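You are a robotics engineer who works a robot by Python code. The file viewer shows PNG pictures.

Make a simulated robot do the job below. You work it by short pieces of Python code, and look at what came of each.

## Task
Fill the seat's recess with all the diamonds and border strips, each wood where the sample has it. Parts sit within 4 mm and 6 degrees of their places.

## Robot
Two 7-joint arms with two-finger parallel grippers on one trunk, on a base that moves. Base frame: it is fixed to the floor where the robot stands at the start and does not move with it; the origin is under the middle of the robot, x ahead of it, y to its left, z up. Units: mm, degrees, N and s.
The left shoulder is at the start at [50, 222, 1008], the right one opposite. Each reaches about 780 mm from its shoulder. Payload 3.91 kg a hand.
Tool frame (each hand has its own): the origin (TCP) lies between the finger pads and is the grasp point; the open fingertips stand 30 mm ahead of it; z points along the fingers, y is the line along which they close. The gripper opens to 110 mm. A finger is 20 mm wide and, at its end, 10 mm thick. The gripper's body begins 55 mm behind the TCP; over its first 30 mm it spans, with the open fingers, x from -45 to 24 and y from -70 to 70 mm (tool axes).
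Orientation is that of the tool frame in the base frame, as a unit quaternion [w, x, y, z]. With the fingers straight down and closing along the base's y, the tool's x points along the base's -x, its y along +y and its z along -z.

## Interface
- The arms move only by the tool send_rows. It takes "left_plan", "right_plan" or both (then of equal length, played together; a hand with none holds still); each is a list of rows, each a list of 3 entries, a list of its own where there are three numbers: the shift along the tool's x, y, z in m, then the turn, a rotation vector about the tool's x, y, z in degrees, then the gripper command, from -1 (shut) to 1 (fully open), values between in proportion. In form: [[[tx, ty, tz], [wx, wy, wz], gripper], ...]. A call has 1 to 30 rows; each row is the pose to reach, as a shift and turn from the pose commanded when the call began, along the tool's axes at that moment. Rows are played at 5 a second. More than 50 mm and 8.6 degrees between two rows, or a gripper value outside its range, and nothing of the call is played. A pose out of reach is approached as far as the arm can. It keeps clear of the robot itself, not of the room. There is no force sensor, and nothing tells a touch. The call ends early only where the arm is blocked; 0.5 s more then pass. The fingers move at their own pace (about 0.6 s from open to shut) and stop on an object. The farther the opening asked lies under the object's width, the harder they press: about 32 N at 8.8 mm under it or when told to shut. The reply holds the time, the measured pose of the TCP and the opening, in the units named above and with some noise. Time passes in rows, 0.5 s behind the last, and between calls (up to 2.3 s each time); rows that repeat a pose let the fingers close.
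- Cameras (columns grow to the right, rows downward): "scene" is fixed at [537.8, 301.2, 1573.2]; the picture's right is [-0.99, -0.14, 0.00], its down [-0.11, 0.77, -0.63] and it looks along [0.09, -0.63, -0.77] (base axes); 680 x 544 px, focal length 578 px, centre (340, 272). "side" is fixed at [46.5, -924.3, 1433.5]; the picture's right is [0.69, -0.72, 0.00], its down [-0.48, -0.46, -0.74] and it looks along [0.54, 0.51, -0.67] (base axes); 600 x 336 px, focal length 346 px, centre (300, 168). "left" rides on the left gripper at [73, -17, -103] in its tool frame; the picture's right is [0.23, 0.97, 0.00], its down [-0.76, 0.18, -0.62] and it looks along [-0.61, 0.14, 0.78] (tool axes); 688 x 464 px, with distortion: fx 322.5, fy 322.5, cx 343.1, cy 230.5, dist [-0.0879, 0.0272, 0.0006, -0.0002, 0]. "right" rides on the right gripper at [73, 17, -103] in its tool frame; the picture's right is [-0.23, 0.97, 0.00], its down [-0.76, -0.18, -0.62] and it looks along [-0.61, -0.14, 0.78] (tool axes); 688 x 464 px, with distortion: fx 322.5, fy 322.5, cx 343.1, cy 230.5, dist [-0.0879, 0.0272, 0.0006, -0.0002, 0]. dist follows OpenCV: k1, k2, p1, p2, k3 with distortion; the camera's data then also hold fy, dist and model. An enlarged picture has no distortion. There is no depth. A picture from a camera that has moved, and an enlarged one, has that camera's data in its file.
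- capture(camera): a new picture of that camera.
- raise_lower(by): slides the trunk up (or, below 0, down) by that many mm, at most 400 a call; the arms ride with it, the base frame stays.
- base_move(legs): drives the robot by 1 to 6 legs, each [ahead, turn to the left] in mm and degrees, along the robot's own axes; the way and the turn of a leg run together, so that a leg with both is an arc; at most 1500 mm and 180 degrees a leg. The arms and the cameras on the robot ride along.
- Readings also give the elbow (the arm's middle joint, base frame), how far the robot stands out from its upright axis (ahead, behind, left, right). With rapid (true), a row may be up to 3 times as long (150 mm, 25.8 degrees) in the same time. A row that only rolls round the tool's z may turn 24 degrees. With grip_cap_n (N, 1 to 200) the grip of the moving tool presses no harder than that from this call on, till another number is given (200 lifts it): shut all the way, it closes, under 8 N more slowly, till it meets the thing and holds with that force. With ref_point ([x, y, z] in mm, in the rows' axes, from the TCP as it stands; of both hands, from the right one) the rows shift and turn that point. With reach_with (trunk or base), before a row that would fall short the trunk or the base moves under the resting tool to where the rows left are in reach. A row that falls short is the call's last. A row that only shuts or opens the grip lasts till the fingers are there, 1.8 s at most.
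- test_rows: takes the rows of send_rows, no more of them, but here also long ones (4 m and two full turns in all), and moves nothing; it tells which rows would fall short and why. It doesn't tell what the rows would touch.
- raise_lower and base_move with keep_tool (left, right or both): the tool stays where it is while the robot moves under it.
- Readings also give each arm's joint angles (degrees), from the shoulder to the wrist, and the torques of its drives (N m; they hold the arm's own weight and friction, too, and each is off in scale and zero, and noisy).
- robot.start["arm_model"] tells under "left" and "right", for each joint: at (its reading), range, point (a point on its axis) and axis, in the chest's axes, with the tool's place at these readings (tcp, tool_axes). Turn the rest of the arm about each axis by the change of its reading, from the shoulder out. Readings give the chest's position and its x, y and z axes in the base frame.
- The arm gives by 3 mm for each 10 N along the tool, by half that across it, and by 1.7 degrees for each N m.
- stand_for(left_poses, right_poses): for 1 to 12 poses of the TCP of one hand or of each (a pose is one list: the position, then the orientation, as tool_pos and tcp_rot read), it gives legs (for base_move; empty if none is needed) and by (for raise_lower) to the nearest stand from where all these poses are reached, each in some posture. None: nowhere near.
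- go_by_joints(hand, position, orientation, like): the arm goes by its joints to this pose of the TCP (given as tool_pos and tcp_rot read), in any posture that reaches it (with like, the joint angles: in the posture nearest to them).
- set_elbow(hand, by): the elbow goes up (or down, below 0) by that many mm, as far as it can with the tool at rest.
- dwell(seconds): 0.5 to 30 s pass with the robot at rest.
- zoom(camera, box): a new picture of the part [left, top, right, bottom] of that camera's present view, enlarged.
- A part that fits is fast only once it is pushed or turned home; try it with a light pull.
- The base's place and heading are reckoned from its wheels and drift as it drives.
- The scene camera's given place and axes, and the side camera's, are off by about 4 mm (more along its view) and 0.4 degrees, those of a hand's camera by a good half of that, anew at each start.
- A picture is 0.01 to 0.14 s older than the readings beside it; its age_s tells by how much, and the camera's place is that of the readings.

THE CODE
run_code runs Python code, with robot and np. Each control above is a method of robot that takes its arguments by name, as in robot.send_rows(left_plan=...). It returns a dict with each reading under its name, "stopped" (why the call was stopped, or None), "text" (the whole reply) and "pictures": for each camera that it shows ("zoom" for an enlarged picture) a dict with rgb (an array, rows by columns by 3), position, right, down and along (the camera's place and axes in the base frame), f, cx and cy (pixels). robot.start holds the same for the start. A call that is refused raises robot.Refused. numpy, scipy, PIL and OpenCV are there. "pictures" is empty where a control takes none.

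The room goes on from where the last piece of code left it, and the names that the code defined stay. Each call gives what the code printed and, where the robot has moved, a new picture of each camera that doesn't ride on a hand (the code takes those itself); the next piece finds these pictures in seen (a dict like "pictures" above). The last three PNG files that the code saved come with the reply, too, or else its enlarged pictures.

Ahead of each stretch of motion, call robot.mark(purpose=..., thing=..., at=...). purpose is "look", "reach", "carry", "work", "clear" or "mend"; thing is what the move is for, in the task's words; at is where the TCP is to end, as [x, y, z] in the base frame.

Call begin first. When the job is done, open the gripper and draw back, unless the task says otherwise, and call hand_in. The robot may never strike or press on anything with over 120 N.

Request:
begin()

```text
The code runs in /workdir/runs/start0.
time_s: 0.0
left_tool_pos: [404.4, -11.2, 1015.0]
left_tcp_rot: [0.0, 0.0, 1.0, 0.0]
left_finger_gap: 109.8
left_joint angles: [110.8, 9.7, -79.0, 82.5, 109.2, -106.3, 77.6]
left_joint torques: [11.4, 1.53, 4.04, -1.86, 0.04, -0.17, 0.05]
left_elbow: [328.4, 251.1, 1118.6]
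right_tool_pos: [270.4, -383.1, 1032.4]
right_tcp_rot: [0.0, 0.0, 1.0, 0.0]
right_finger_gap: 110.0
right_joint angles: [18.8, 106.9, 15.8, 115.5, -58.0, 112.6, -148.4]
right_joint torques: [3.4, 8.68, 3.27, -2.78, -0.09, 0.05, -0.03]
right_elbow: [40.6, -504.0, 1102.0]
trunk travel left (down, up): [-250.0, 232.0]
robot x, y, heading: [-0.4, -0.9, -0.1]
stands out: [448.0, 293.0, 315.0, 575.0]
chest position: [-0.0, 0.5, 1007.6]
chest axes: [[1.0, 0.0, 0.0], [0.0, 1.0, 0.0], [0.0, 0.0, 1.0]]
at 0 s; pictures: scene, side
```

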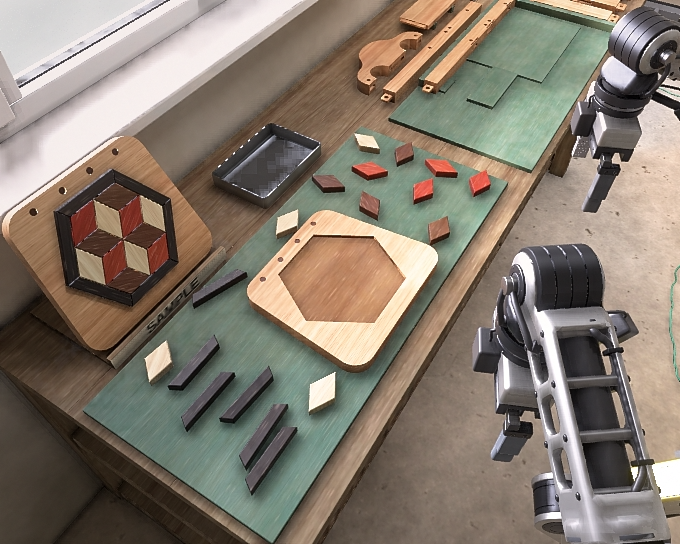

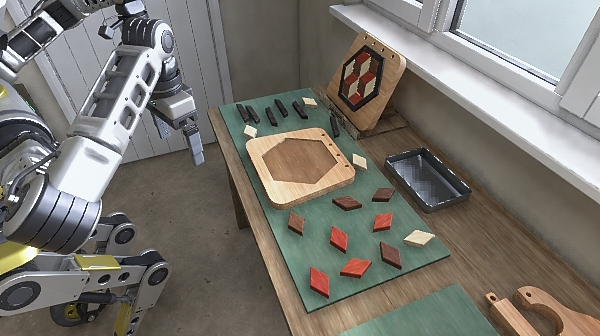

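```python
import pprint
for k,v in robot.start.items():
    if k!='pictures': print(k, v if k!='text' else '')
for c,p in robot.start['pictures'].items():
    print(c,{k:v for k,v in p.items() if k!='rgb'})
z=robot.zoom(camera='scene',box=[0,120,240,370])
z=robot.zoom(camera='scene',box=[230,190,450,380])
z=robot.zoom(camera='side',box=[310,20,420,140])
print({k:v for k,v in z['pictures']['zoom'].items() if k!='rgb'}, z['pictures']['zoom']['rgb'].shape)
```

```text
stopped None
text 
time_s 0.0
left_tool_pos [404.4, -11.2, 1015.0]
left_tcp_rot [0.0, 0.0, 1.0, 0.0]
left_finger_gap 109.8
left_joint angles [110.8, 9.7, -79.0, 82.5, 109.2, -106.3, 77.6]
left_joint torques [11.4, 1.53, 4.04, -1.86, 0.04, -0.17, 0.05]
left_elbow [328.4, 251.1, 1118.6]
right_tool_pos [270.4, -383.1, 1032.4]
right_tcp_rot [0.0, 0.0, 1.0, 0.0]
right_finger_gap 110.0
right_joint angles [18.8, 106.9, 15.8, 115.5, -58.0, 112.6, -148.4]
right_joint torques [3.4, 8.68, 3.27, -2.78, -0.09, 0.05, -0.03]
right_elbow [40.6, -504.0, 1102.0]
trunk travel left (down, up) [-250.0, 232.0]
robot x, y, heading [-0.4, -0.9, -0.1]
stands out [448.0, 293.0, 315.0, 575.0]
chest position [-0.0, 0.5, 1007.6]
chest axes [[1.0, 0.0, 0.0], [0.0, 1.0, 0.0], [0.0, 0.0, 1.0]]
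arm_model {'left': {'at': [110.78, 9.69, -78.95, 82.48, 109.21, -106.34, 77.63], 'range': [[-66.0, 170.0], [-23.0, 147.0], [-147.0, 147.0], [2.0, 144.0], [-164.0, 164.0], [-115.0, 115.0], [-172.0, 172.0]], 'point': [[50.0, 157.8, 0.0], [50.0, 222.2, 0.0], [132.3, 237.3, 31.2], [326.0, 253.0, 108.8], [363.1, 172.5, 141.1], [403.5, -11.0, 196.2], [403.5, -11.1, 141.2]], 'axis': [[0.0, -1.0, 0.0], [-0.3548, 0.0, 0.9349], [-0.9216, -0.1683, -0.3497], [0.3784, -0.1889, -0.9062], [-0.2063, 0.9371, -0.2815], [-0.9766, -0.215, 0.0001], [0.0001, 0.0001, 1.0]], 'slides': [False, False, False, False, False, False, False], 'tcp': [403.5, -11.1, 6.2], 'tool_axes': [[-1.0, -0.0008, 0.0001], [-0.0008, 1.0, -0.0001], [-0.0001, -0.0001, -1.0]]}, 'right': {'at': [18.75, 106.94, 15.84, 115.46, -58.05, 112.58, -148.45], 'range': [[-66.0, 170.0], [-23.0, 147.0], [-147.0, 147.0], [2.0, 144.0], [-164.0, 164.0], [-115.0, 115.0], [-172.0, 172.0]], 'point': [[50.0, -157.8, 0.0], [50.0, -222.2, 0.0], [41.6, -307.6, 24.6], [38.7, -505.3, 93.2], [116.6, -477.4, 138.4], [270.7, -382.8, 213.6], [270.7, -382.8, 158.6]], 'axis': [[0.0, -1.0, 0.0], [-0.9469, 0.0, -0.3215], [-0.0937, -0.9566, 0.2759], [-0.5543, 0.2803, 0.7837], [0.7869, 0.4831, 0.3839], [-0.5233, 0.8521, 0.0004], [-0.0003, 0.0002, -1.0]], 'slides': [False, False, False, False, False, False, False], 'tcp': [270.7, -382.8, 23.6], 'tool_axes': [[-1.0, 0.0, 0.0003], [0.0, 1.0, 0.0002], [-0.0003, 0.0002, -1.0]]}}
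scene {'position': array([ 537.8,  301.2, 1573.2]), 'right': array([-0.9902, -0.1396,  0.    ]), 'down': array([-0.1078,  0.7651, -0.6349]), 'along': array([ 0.0886, -0.6287, -0.7726]), 'f': 578.2, 'cx': 340.0, 'cy': 272.0, 'age_s': 0.021}
right {'position': array([ 197.6, -365.4, 1134.1]), 'right': array([2.268e-01, 9.740e-01, 4.000e-04]), 'down': array([ 0.7615, -0.1776,  0.6233]), 'along': array([ 0.6071, -0.141 , -0.782 ]), 'f': 322.5, 'cx': 343.1, 'cy': 230.5, 'fy': 322.5, 'dist': array([-0.0879,  0.0272,  0.0006, -0.0002,  0.    ]), 'model': 'radial', 'age_s': 0.019}
left {'position': array([ 329.6,  -29.9, 1117.5]), 'right': array([-0.2286,  0.9736, -0.0013]), 'down': array([0.7616, 0.1797, 0.6226]), 'along': array([ 0.6064,  0.1413, -0.7825]), 'f': 322.5, 'cx': 343.1, 'cy': 230.5, 'fy': 322.5, 'dist': array([-0.0879,  0.0272,  0.0006, -0.0002,  0.    ]), 'model': 'radial', 'age_s': 0.02}
side {'position': array([  46.5, -924.3, 1433.5]), 'right': array([ 0.6898, -0.724 ,  0.    ]), 'down': array([-0.4845, -0.4616, -0.7431]), 'along': array([ 0.538 ,  0.5126, -0.6692]), 'f': 346.3, 'cx': 300.0, 'cy': 168.0, 'age_s': 0.038}
{'position': array([  46.5, -924.3, 1433.5]), 'right': array([ 0.6898, -0.724 ,  0.    ]), 'down': array([-0.4845, -0.4616, -0.7431]), 'along': array([ 0.538 ,  0.5126, -0.6692]), 'f': 969.7, 'cx': 118.0, 'cy': 414.4, 'age_s': 0.038} (336, 600, 3)
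at 0 s; pictures: 002_zoom.png, 003_zoom.png, 004_zoom.png
```

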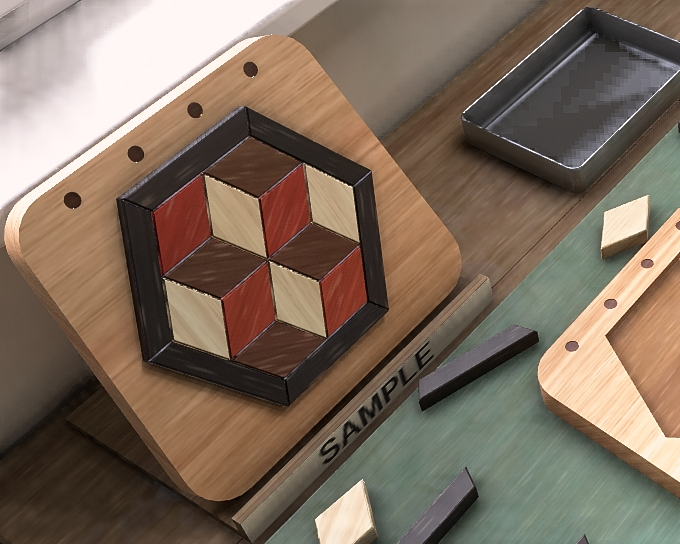

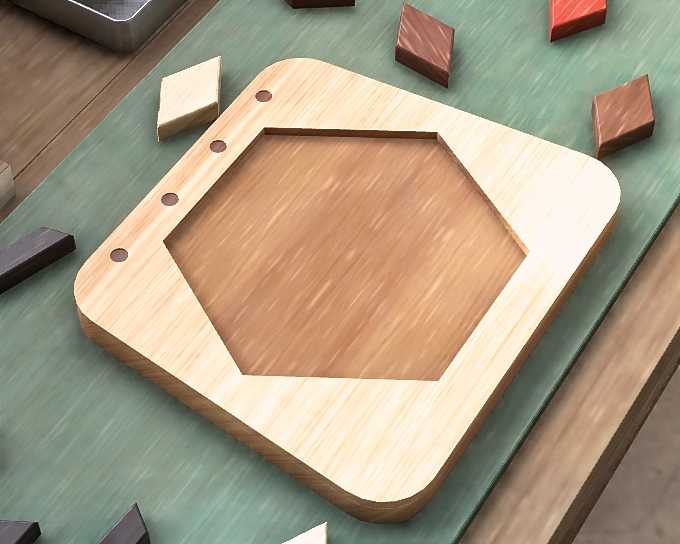

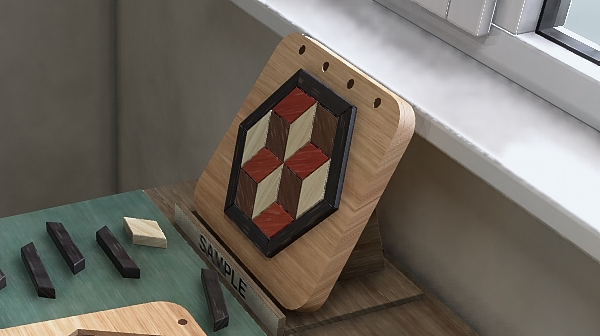

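```python
from PIL import Image
import cv2
def save(p,name,s=1):
    im=Image.fromarray(p['rgb'] if isinstance(p,dict) else p)
    if s!=1: im=im.resize((int(im.width*s),int(im.height*s)),Image.LANCZOS)
    im.save(name)
L0=robot.capture(camera='left')['pictures']['left']
R0=robot.capture(camera='right')['pictures']['right']
save(L0,'L0.png',1.5); save(R0,'R0.png',1.5)
```

```text
at 0 s; pictures: L0.png, R0.png
```

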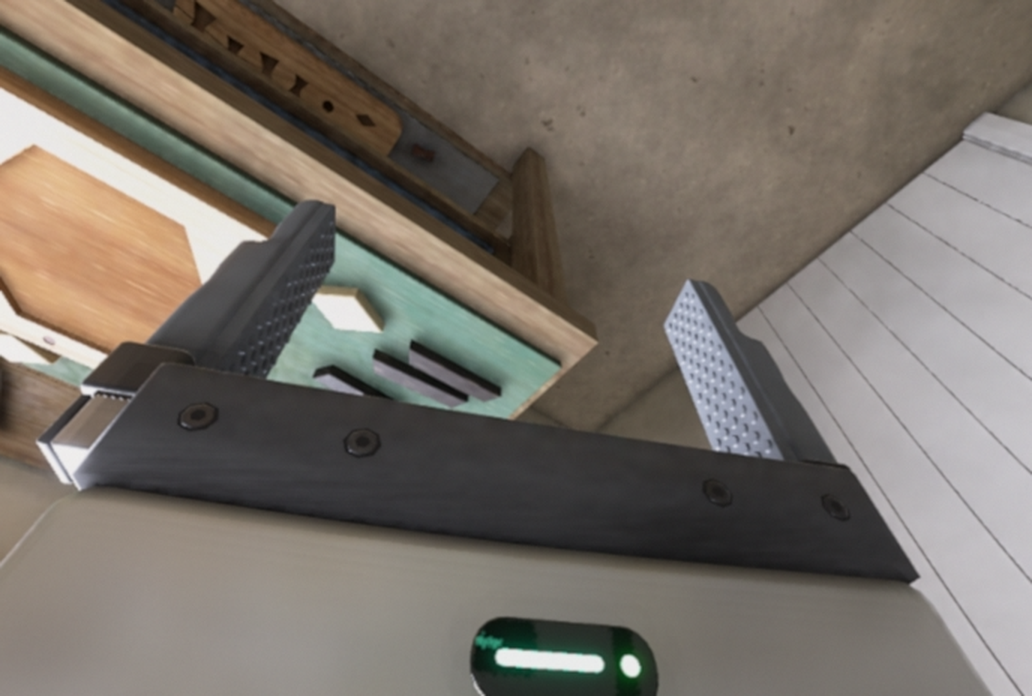

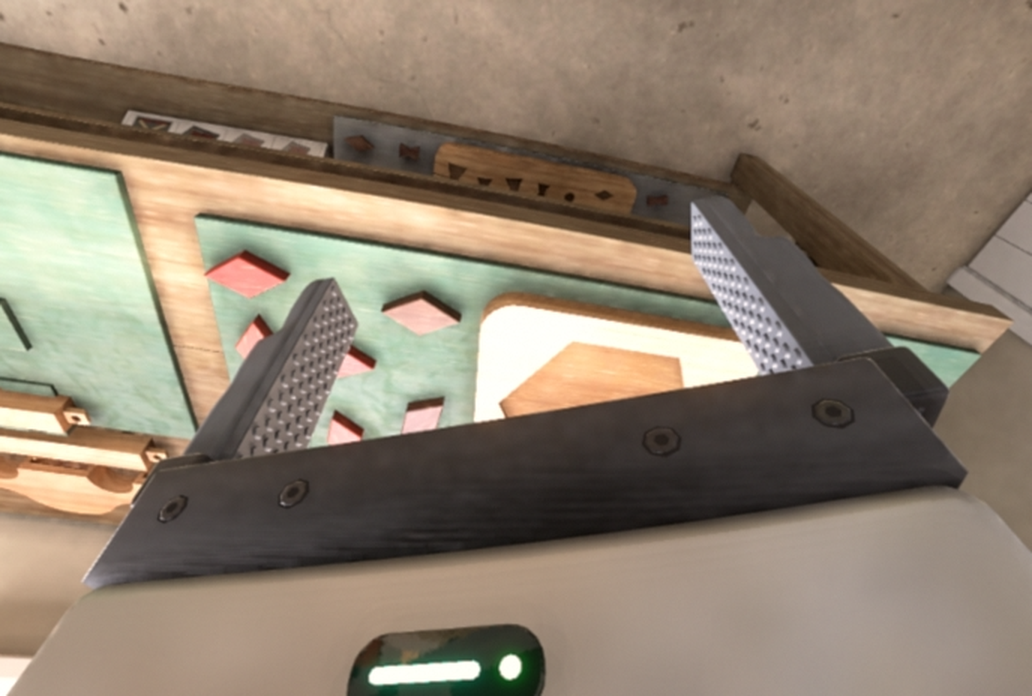

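```python
def ray(p,u,v):
    u=np.asarray(u,float); v=np.asarray(v,float)
    x=(u-p['cx'])/p['f']; y=(v-p['cy'])/p.get('fy',p['f'])
    if 'dist' in p and p['dist'] is not None:
        K=np.array([[p['f'],0,p['cx']],[0,p.get('fy',p['f']),p['cy']],[0,0,1.]])
        q=cv2.undistortPoints(np.stack([u,v],-1).reshape(-1,1,2),K,np.asarray(p['dist'],float)).reshape(-1,2)
        x=q[:,0].reshape(u.shape); y=q[:,1].reshape(u.shape)
    d=x[...,None]*p['right']+y[...,None]*p['down']+p['along']
    return d/np.linalg.norm(d,axis=-1,keepdims=True)
def onz(p,u,v,z):
    d=ray(p,u,v); t=(z-p['position'][2])/d[...,2]
    return p['position']+t[...,None]*d
def proj(p,X):
    X=np.asarray(X,float)-p['position']
    w=X@p['along']; x=X@p['right']/w; y=X@p['down']/w
    if 'dist' in p and p['dist'] is not None:
        k1,k2,p1,p2,k3=p['dist']; r2=x*x+y*y; c=1+k1*r2+k2*r2*r2+k3*r2**3
        x,y=x*c+2*p1*x*y+p2*(r2+2*x*x), y*c+p1*(r2+2*y*y)+2*p2*x*y
    return np.stack([p['cx']+p['f']*x,p['cy']+p.get('fy',p['f'])*y],-1)
def tri(obs):
    A=np.zeros((3,3));b=np.zeros(3)
    for p,u,v in obs:
        d=ray(p,u,v); M=np.eye(3)-np.outer(d,d); A+=M;b+=M@p['position']
    X=np.linalg.solve(A,b)
    return X,[float(np.linalg.norm(np.cross(X-p['position'],ray(p,u,v)))) for p,u,v in obs]
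def mosaic(cam,box,S=5):
    base=robot.start['pictures'][cam]
    H,W=base['rgb'].shape[:2]
    w,h=W/S,H/S
    x0,y0,x1,y1=box
    out=np.zeros((int((y1-y0)*S),int((x1-x0)*S),3),np.uint8)
    P={k:base[k] for k in ('position','right','down','along')}
    P['f']=base['f']*S; P['cx']=(base['cx']-x0)*S; P['cy']=(base['cy']-y0)*S
    y=y0
    while y<y1:
        x=x0
        while x<x1:
            xx=min(x,W-w); yy=min(y,H-h)
            z=robot.zoom(camera=cam,box=[xx,yy,xx+w,yy+h])['pictures']['zoom']
            s=P['f']/z['f']
            M=np.array([[s,0,P['cx']-s*z['cx']],[0,s,P['cy']-s*z['cy']]])
            im=cv2.warpAffine(z['rgb'],M,(out.shape[1],out.shape[0]),flags=cv2.INTER_LINEAR)
            m=cv2.warpAffine(np.ones(z['rgb'].shape[:2],np.uint8)*255,M,(out.shape[1],out.shape[0]))>254
            out[m]=im[m]
            x+=w-2
        y+=h-2
    P['rgb']=out
    return P
SC=mosaic('scene',[130,120,520,510],5)
SD=mosaic('side',[220,80,460,320],5)
save(SC,'SC.png'); save(SD,'SD.png')
print(SC['rgb'].shape,SD['rgb'].shape)
```

```text
(1950, 1950, 3) (1200, 1200, 3)
at 0 s; pictures: SC.png, SD.png
```

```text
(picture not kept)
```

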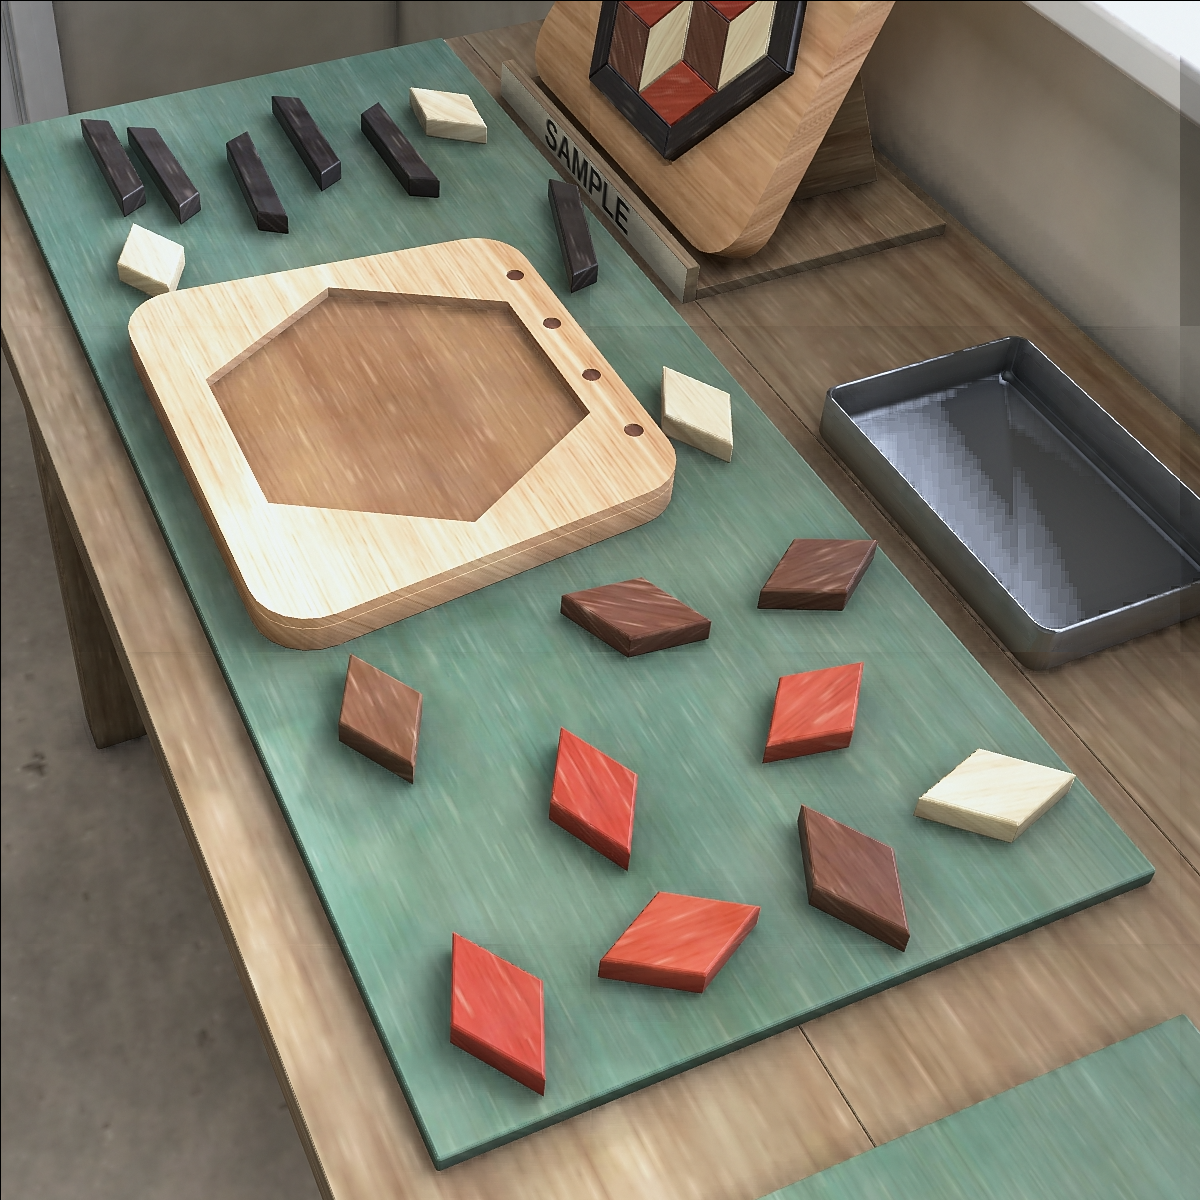

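```python
k=1950/1932
hexSC=np.array([(910,567),(1209,575),(1368,782),(1211,1005),(871,995),(734,765)])*k
hexSD=np.array([(590,412),(474,521),(268,502),(206,381),(329,288),(508,302)],float)
H=[]
for a,b in zip(hexSC,hexSD):
    X,e=tri([(SC,*a),(SD,*b)]); H.append(X); print(X.round(1),np.round(e,1))
H=np.array(H); print(H.mean(0), np.linalg.norm(H-np.roll(H,1,0),axis=1))
for a,b in zip(np.array([(908,513), (829,600), (746,691), (658,788)])*k,[(633,430), (591,375), (551,323), (515,275)]):
    X,e=tri([(SC,*a),(SD,*b)]); print(X.round(1),np.round(e,1))
print('diamond red near corner')
for a,b in zip(np.array([(1763,249),(1785,313),(1704,357),(1682,287)])*k,[(544,1075),(451,1020),(453,933),(543,982)]):
    pass
for a,b in zip(np.array([(1763,249),(1785,313),(1704,357),(1682,287)])*k,[(544,1075),(451,1020),(453,933),(543,982)][::1]):
    X,e=tri([(SC,*a),(SD,*b)]); print(X.round(1),np.round(e,1))
print('mat corners')
for a,b in [((1873,309),(438,1155)),((1146,32),(1153,872))]:
    X,e=tri([(SC,*(np.array(a)*k)),(SD,*b)]); print(X.round(1),np.round(e,1))
```

```text
[ 698.  -461.7  743.6] [0.8 0.8]
[ 579.9 -473.5  743.7] [0.3 0.3]
[ 510.5 -377.4  743.3] [0.2 0.2]
[ 558.3 -270.2  742.5] [0.3 0.3]
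[ 677.2 -257.8  742.8] [0.7 0.7]
[ 746.6 -353.5  742.9] [1.1 1.1]
[ 628.41717883 -365.69726838  743.15528909] [118.62492711 118.65374723 118.47040121 117.36106434 119.53821162
 118.20530462]
[ 703.5 -490.7  743.5] [0.4 0.4]
[ 726.3 -439.9  743.3] [0.5 0.5]
[ 748.8 -388.7  743.8] [0.5 0.5]
[ 771.8 -338.   743.6] [0.8 0.8]
diamond red near corner
[ 357.  -713.8  733.2] [0.1 0.1]
[ 348.2 -668.8  735.9] [0.8 0.8]
[ 382.5 -639.   732.9] [1. 1.]
[ 391.9 -684.5  731.8] [0.5 0.5]
mat corners
[ 305.8 -699.6  716.8] [0.1 0.1]
[ 648.6 -855.   715.9] [0. 0.]
at 0 s; pictures: none, as the robot has not moved
```

```python
# bench frame: u = depth into bench, v = along bench to the left
TH=np.radians(-24.0)
BU=np.array([np.cos(TH),np.sin(TH),0]); BV=np.array([-np.sin(TH),np.cos(TH),0]); C0=np.array([628.4,-365.7,0])
def rect(p,z,ur=(-220,220),vr=(-460,460),s=2,C=None,U=None,V=None):
    C=C0 if C is None else C; U=BU if U is None else U; V=BV if V is None else V
    vv,uu=np.meshgrid(np.arange(vr[1],vr[0],-1/s),np.arange(ur[1],ur[0],-1/s))
    X=np.array([C[0],C[1],0])+uu[...,None]*U+vv[...,None]*V+np.array([0,0,z])
    q=proj(p,X).astype(np.float32)
    return cv2.remap(p['rgb'],q[...,0],q[...,1],cv2.INTER_LINEAR)
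save(rect(SC,732),'r1.png'); save(rect(SD,732),'r2.png')
```

```text
at 0 s; pictures: r1.png, r2.png
```

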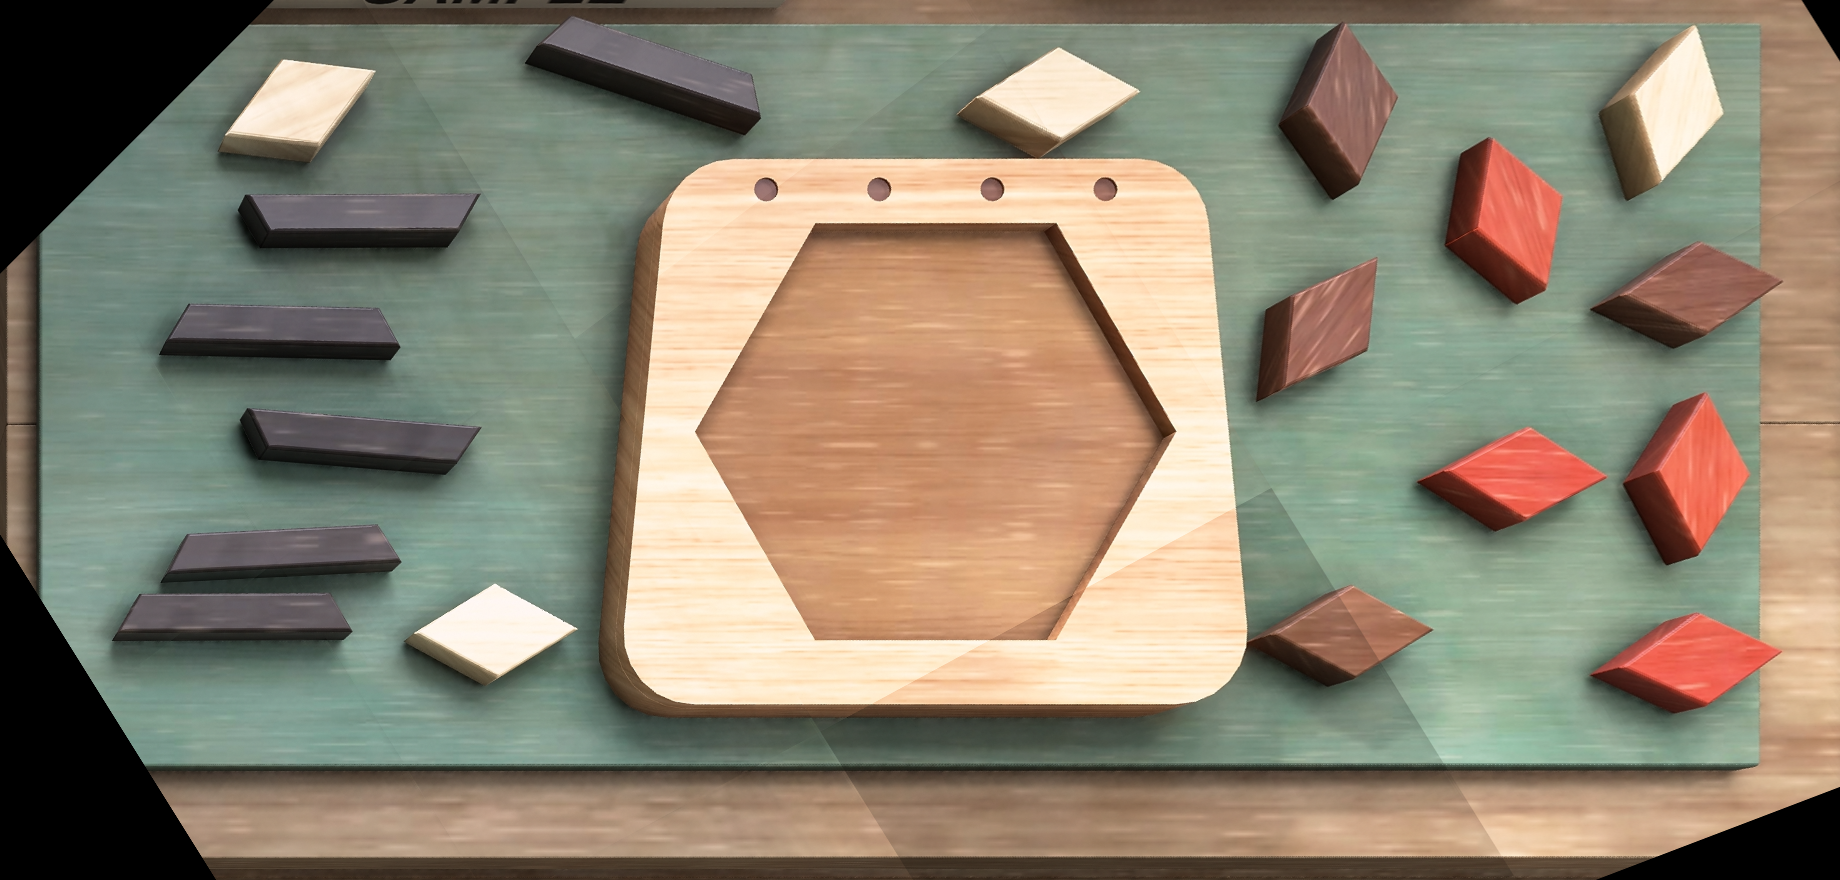

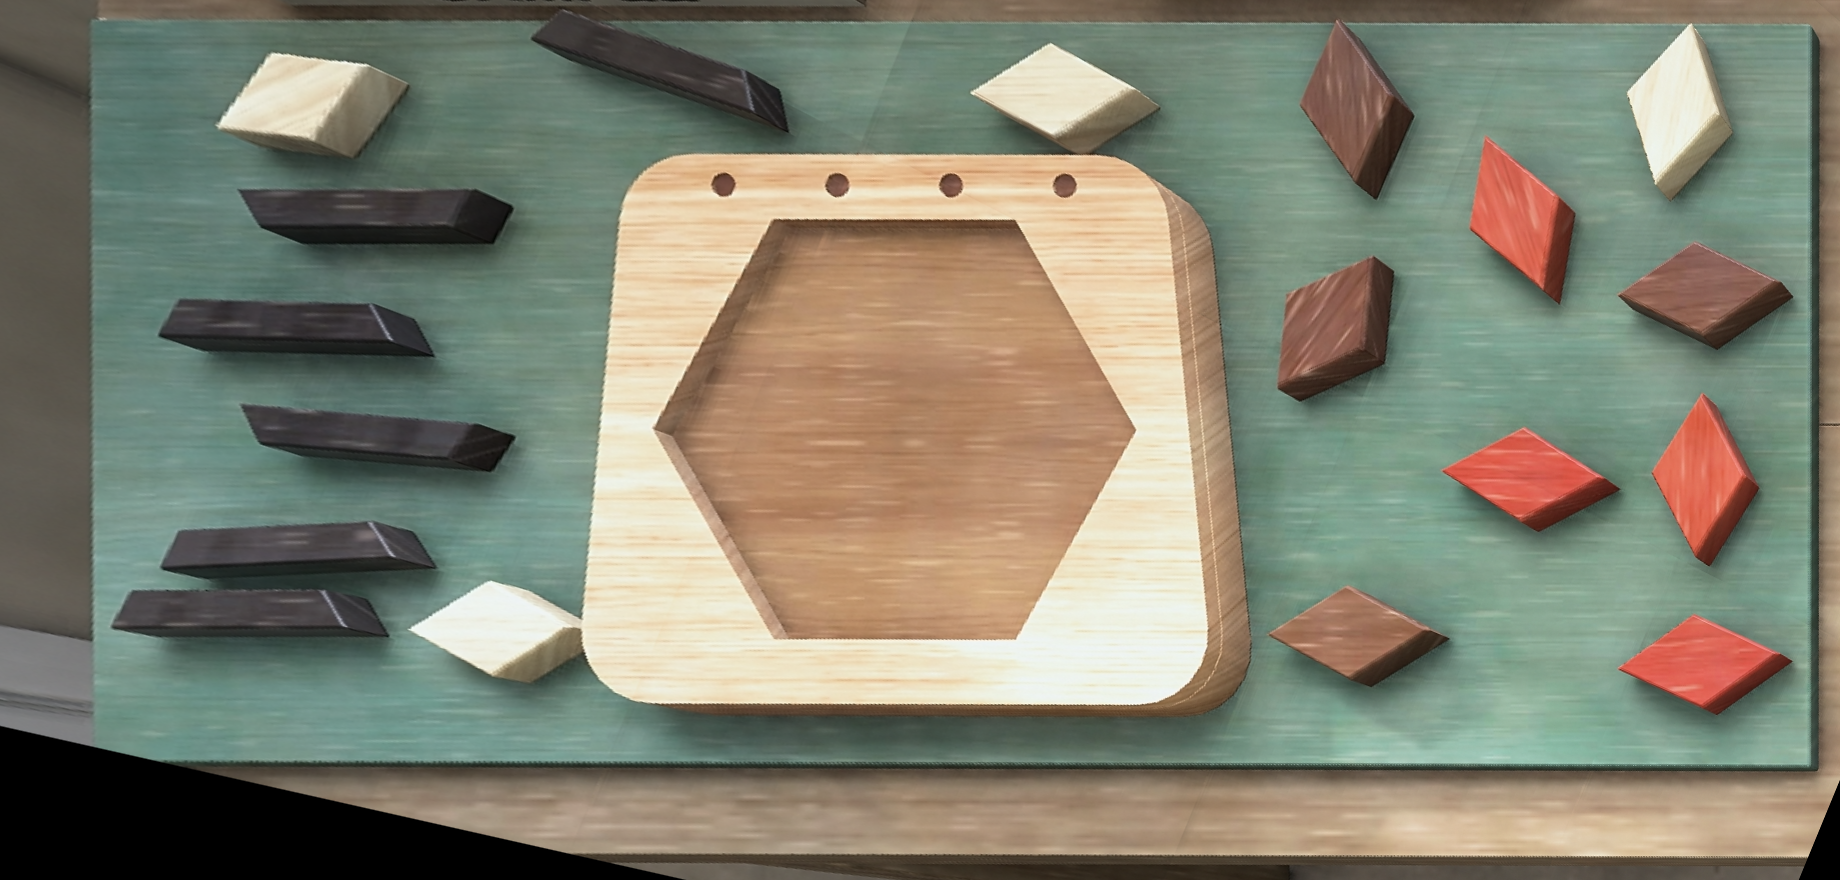

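```python
z1=robot.zoom(camera='scene',box=[232,400,345,491])['pictures']['zoom']
z2=robot.zoom(camera='scene',box=[270,350,383,441])['pictures']['zoom']
z3=robot.zoom(camera='scene',box=[50,165,190,310])['pictures']['zoom']
save(z1,'z1.png',2);save(z2,'z2.png',2);save(z3,'z3.png',2)
```

```text
at 0 s; pictures: z1.png, z2.png, z3.png
```

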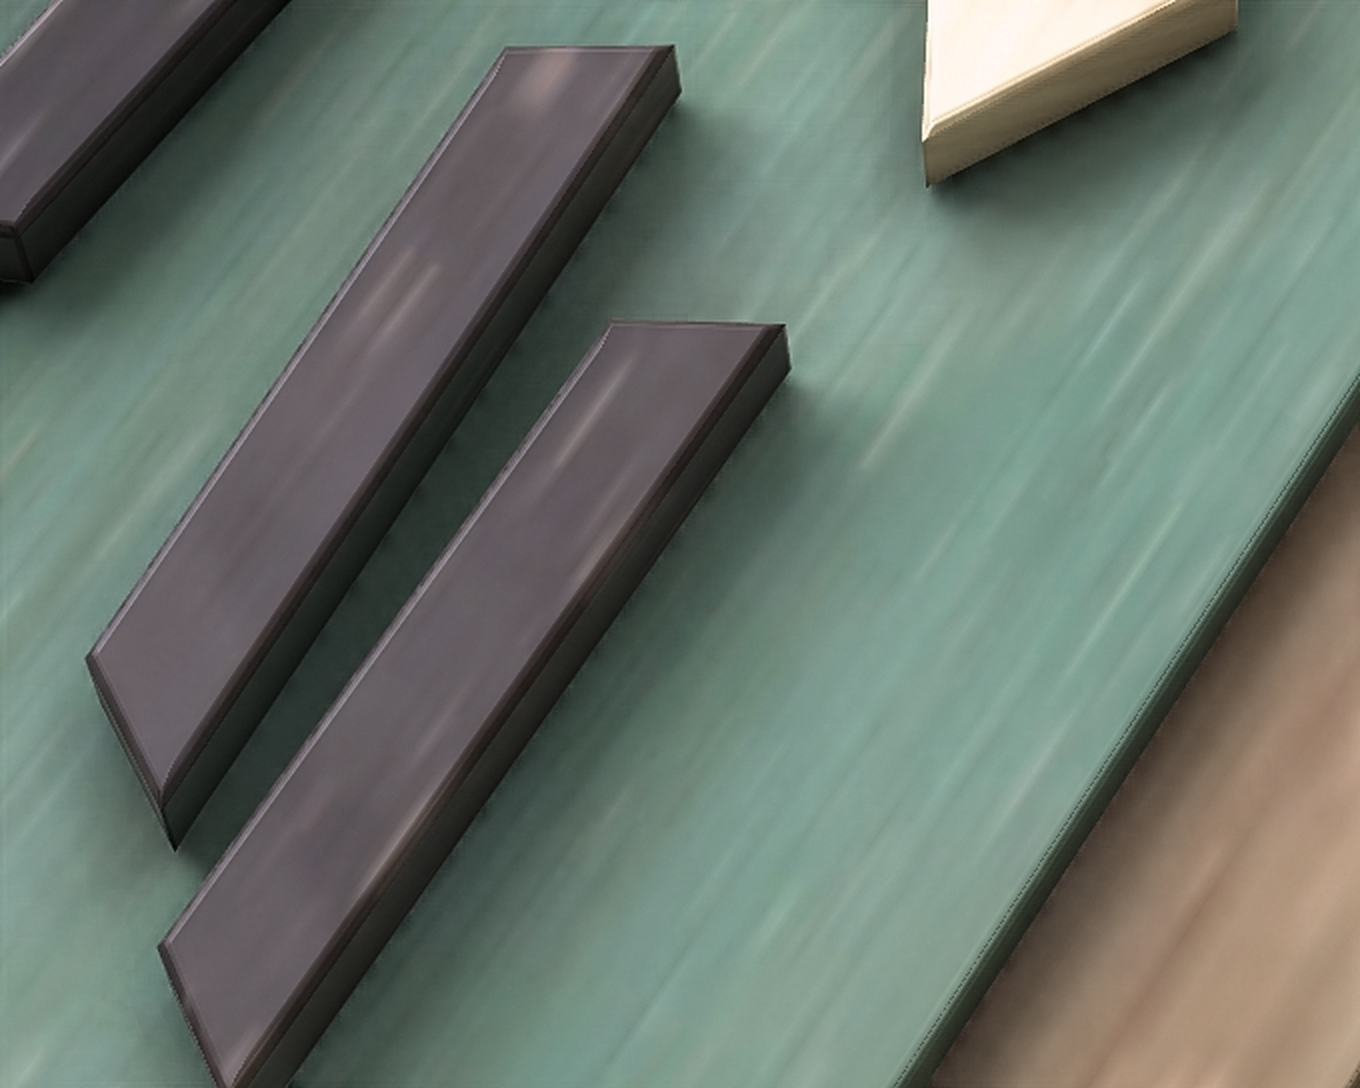

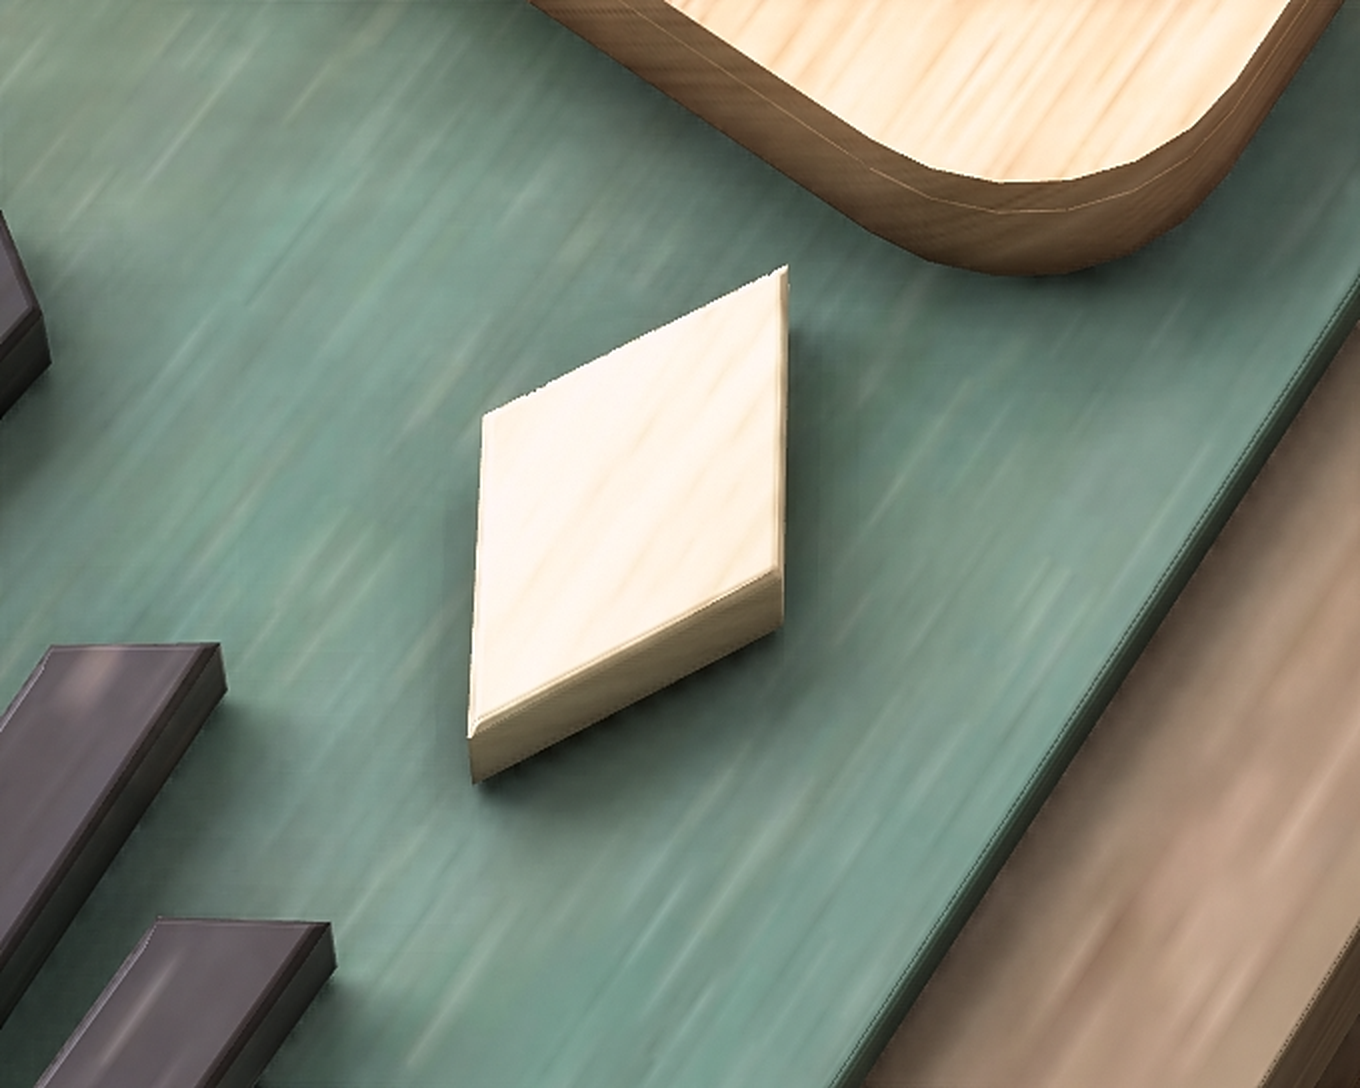

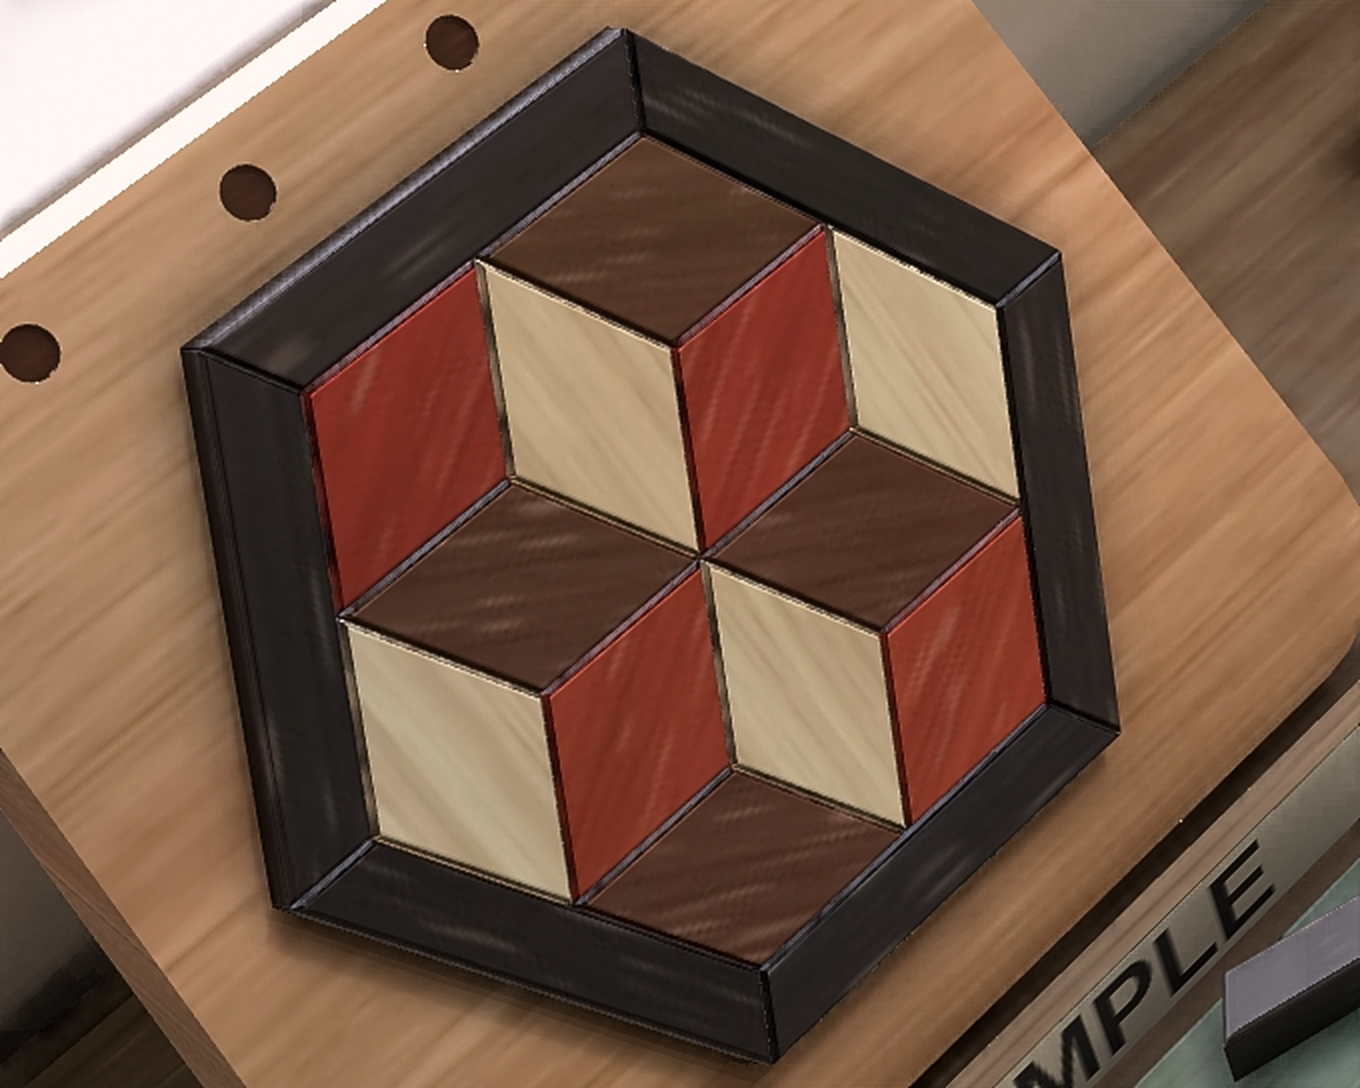

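```python
from scipy.optimize import least_squares
from scipy.spatial.transform import Rotation as Ro
from scipy.ndimage import map_coordinates, gaussian_filter1d
S3=np.sqrt(3)
def R2(a): a=np.radians(a); return np.array([[np.cos(a),-np.sin(a)],[np.sin(a),np.cos(a)]])
# bench frame W: x right, y towards the holes, z up, origin = recess centre at mat level
RW0=np.stack([-BV,BU,np.array([0,0,1.])],1); tW0=np.array([628.4,-365.7,716.5])
def camW(p,RW=None,tW=None):
    RW=RW0 if RW is None else RW; tW=tW0 if tW is None else tW
    q=dict(p); q['position']=RW.T@(p['position']-tW)
    for k in('right','down','along'): q[k]=RW.T@p[k]
    return q
def camadj(p,d):
    q=dict(p); q['position']=p['position']+d[:3]; Rm=Ro.from_rotvec(np.radians(d[3:6])).as_matrix()
    for k in('right','down','along'): q[k]=Rm@p[k]
    return q
def ortho(p):
    M=np.stack([p['right'],p['down'],p['along']],1); U,_,Vt=np.linalg.svd(M); M=U@Vt
    q=dict(p); q['right'],q['down'],q['along']=M.T; return q
G=dict(a=47.3,L=117.,w=18.,t=15.,c=1.0,hs=118.5,zs=26.5,zf=18.5)
def outline(kind,G,inset=0):
    if kind=='D':
        a=G['a']-inset*4/S3
        return np.array([[a*S3/2,0],[0,a/2],[-a*S3/2,0],[0,-a/2]])
    w=G['w']-2*inset; L=G['L']-2*inset*S3   # long side at +y
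    l=L-2*w/S3
    return np.array([[L/2,w/2],[-L/2,w/2],[-l/2,-w/2],[l/2,-w/2]])
def piece_edges(kind,pose,z0,G,cam,T=None,top_only=False):
    """silhouette edges: list of (tag,P0,P1). pose=(x,y,deg). T optional 3D transform (R,t)"""
    Rm=R2(pose[2]); O=outline(kind,G)@Rm.T+pose[:2]; I=outline(kind,G,G['c'])@Rm.T+pose[:2]
    z1=z0+G['t']; zc=z1-G['c']
    cp=cam['position'] if T is None else T[0].T@(cam['position']-T[1])
    E=[];face=[]
    for i in range(4):
        j=(i+1)%4; d=O[j]-O[i]; n=np.array([d[1],-d[0]])/np.linalg.norm(d)
        h=(cp[:2]-O[i])@n; face.append(h>0)
        if h>0: E.append((('b',i),np.r_[O[i],z0],np.r_[O[j],z0]))
        elif h+(cp[2]-zc)>0: E.append((('s',i),np.r_[O[i],zc],np.r_[O[j],zc]))
        else: E.append((('t',i),np.r_[I[i],z1],np.r_[I[j],z1]))
    for i in range(4):
        if face[i]!=face[i-1]: E.append((('v',i),np.r_[O[i],z0],np.r_[O[i],zc]))
    if T is not None: E=[(g,T[0]@a+T[1],T[0]@b+T[1]) for g,a,b in E]
    return E
def edge3(kind,pose,z0,G,tag):
    Rm=R2(pose[2]); k,i=tag; j=(i+1)%4; z1=z0+G['t']; zc=z1-G['c']
    O=outline(kind,G,G['c'] if k=='t' else 0)@Rm.T+pose[:2]
    if k=='v': return np.r_[O[i],z0],np.r_[O[i],zc]
    z={'b':z0,'s':zc,'t':z1}[k]
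    return np.r_[O[i],z],np.r_[O[j],z]
def hexpts(G,z): return np.array([[G['hs']*np.cos(np.radians(60*i)),G['hs']*np.sin(np.radians(60*i)),z] for i in range(6)])
def measure(p,A,B,rng=6,nch=3,trim=0.1,sig=1.0,mask=None,minlen=8):
    """edge points near projected segment; returns list of (u,v,strength)"""
    if (A-p['position'])@p['along']<10 or (B-p['position'])@p['along']<10: return []
    a,b=proj(p,np.array([A,B])); d=b-a; Ln=np.linalg.norm(d)
    if Ln<minlen: return []
    d/=Ln; n=np.array([-d[1],d[0]]); out=[]
    img=p['rgb']; Hh,Ww=img.shape[:2]
    nch=int(max(1,min(nch,Ln//15)))
    ed=np.linspace(trim,1-trim,nch+1)*Ln; off=np.arange(-rng-3,rng+3.01,0.25)
    for c in range(nch):
        s=np.linspace(ed[c],ed[c+1],int(min(60,max(4,ed[c+1]-ed[c]))))
        Q=a+s[:,None,None]*d+off[None,:,None]*n-0.5
        if Q[...,0].min()<1 or Q[...,1].min()<1 or Q[...,0].max()>Ww-2 or Q[...,1].max()>Hh-2: continue
        if mask is not None and mask[Q[...,1].astype(int),Q[...,0].astype(int)].any(): continue
        pr=cv2.remap(img,Q[...,0].astype(np.float32),Q[...,1].astype(np.float32),cv2.INTER_LINEAR).astype(float).mean(0)
        g=np.linalg.norm(gaussian_filter1d(pr,sig*4,axis=0,order=1,mode='nearest'),axis=1)*4
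        g2=g*np.exp(-0.5*(off/(1.2*rng))**2); g2[np.abs(off)>rng]=0
        i=int(np.argmax(g2))
        while 0<i<len(g)-1 and (g[i+1]>g[i] or g[i-1]>g[i]): i+=1 if g[i+1]>g[i] else -1
        if i<=0 or i>=len(g)-1 or abs(off[i])>rng: continue
        o=off[i]+0.25*0.5*(g[i-1]-g[i+1])/(g[i-1]-2*g[i]+g[i+1]-1e-9)
        q=a+s.mean()*d+o*n; out.append((q[0],q[1],g[i]))
    return out
def lineres(p,A,B,pts):
    a,b=proj(p,np.array([A,B])); d=b-a; d/=np.linalg.norm(d)
    return (pts[:,:2]-a)@np.array([-d[1],d[0]])
def px2W(u,v): return np.array([(u-920)/2,(440-v)/2])
def ini(u0,v0,u1,v1): 
    a,b=px2W(u0,v0),px2W(u1,v1); return np.r_[(a+b)/2,np.degrees(np.arctan2(*(b-a)[::-1]))]
P={}
for n,c in dict(C1=(222,135,375,70),C2=(413,632,577,629),C3=(974,96,1139,91),C4=(1660,185,1694,26),
  B1=(1358,184,1343,23),B2=(1279,388,1377,257),B3=(1620,297,1782,281),B4=(1270,634,1433,630),
  R1=(1546,290,1490,138),R2=(1443,471,1606,477),R3=(1700,553,1704,393),R4=(1620,668,1782,652)).items(): P[n]=ini(*c)
for n,c,fl in [('S1',(528,47,762,119),1),('S2',(245,195,480,194),0),('S3',(162,340,398,346),1),('S4',(246,408,481,428),0),('S5',(164,574,400,561),1),('S6',(115,630,351,630),1)]:
    q=ini(*c)
    if n=='S1': q=ini(534,46,758,120)
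    if fl: q[2]+=180
    q[:2]-=R2(q[2])@np.array([0,9]); P[n]=q
kind=lambda n:'S' if n[0]=='S' else 'D'
SCw=ortho(camW(SC)); SDw=ortho(camW(SD))
def draw(p,segs,name=None,pts=None,s=1,crop=None,col=(0,255,255)):
    im=cv2.resize(p['rgb'],None,fx=s,fy=s,interpolation=cv2.INTER_CUBIC) if s!=1 else p['rgb'].copy()
    for A,B in segs:
        if (A-p['position'])@p['along']<10 or (B-p['position'])@p['along']<10: continue
        a,b=(proj(p,np.array([A,B]))*s-0.5)*16
        cv2.line(im,tuple(int(x) for x in a),tuple(int(x) for x in b),col,1,cv2.LINE_AA,4)
    if pts is not None:
        for q in pts: cv2.circle(im,tuple(int(x) for x in (np.array(q[:2])*s-0.5)*16),32,(255,0,255),-1,cv2.LINE_AA,4)
    if name: Image.fromarray(im).save(name)
    return im
def allsegs(p):
    sg=[(a,b) for n in P for _,a,b in piece_edges(kind(n),P[n],0,G,p)]
    h=hexpts(G,G['zs']); return sg+[(h[i],h[(i+1)%6]) for i in range(6)]
draw(SCw,allsegs(SCw),'o1.png');draw(SDw,allsegs(SDw),'o2.png');
```

```text
at 0 s; pictures: o1.png, o2.png
```

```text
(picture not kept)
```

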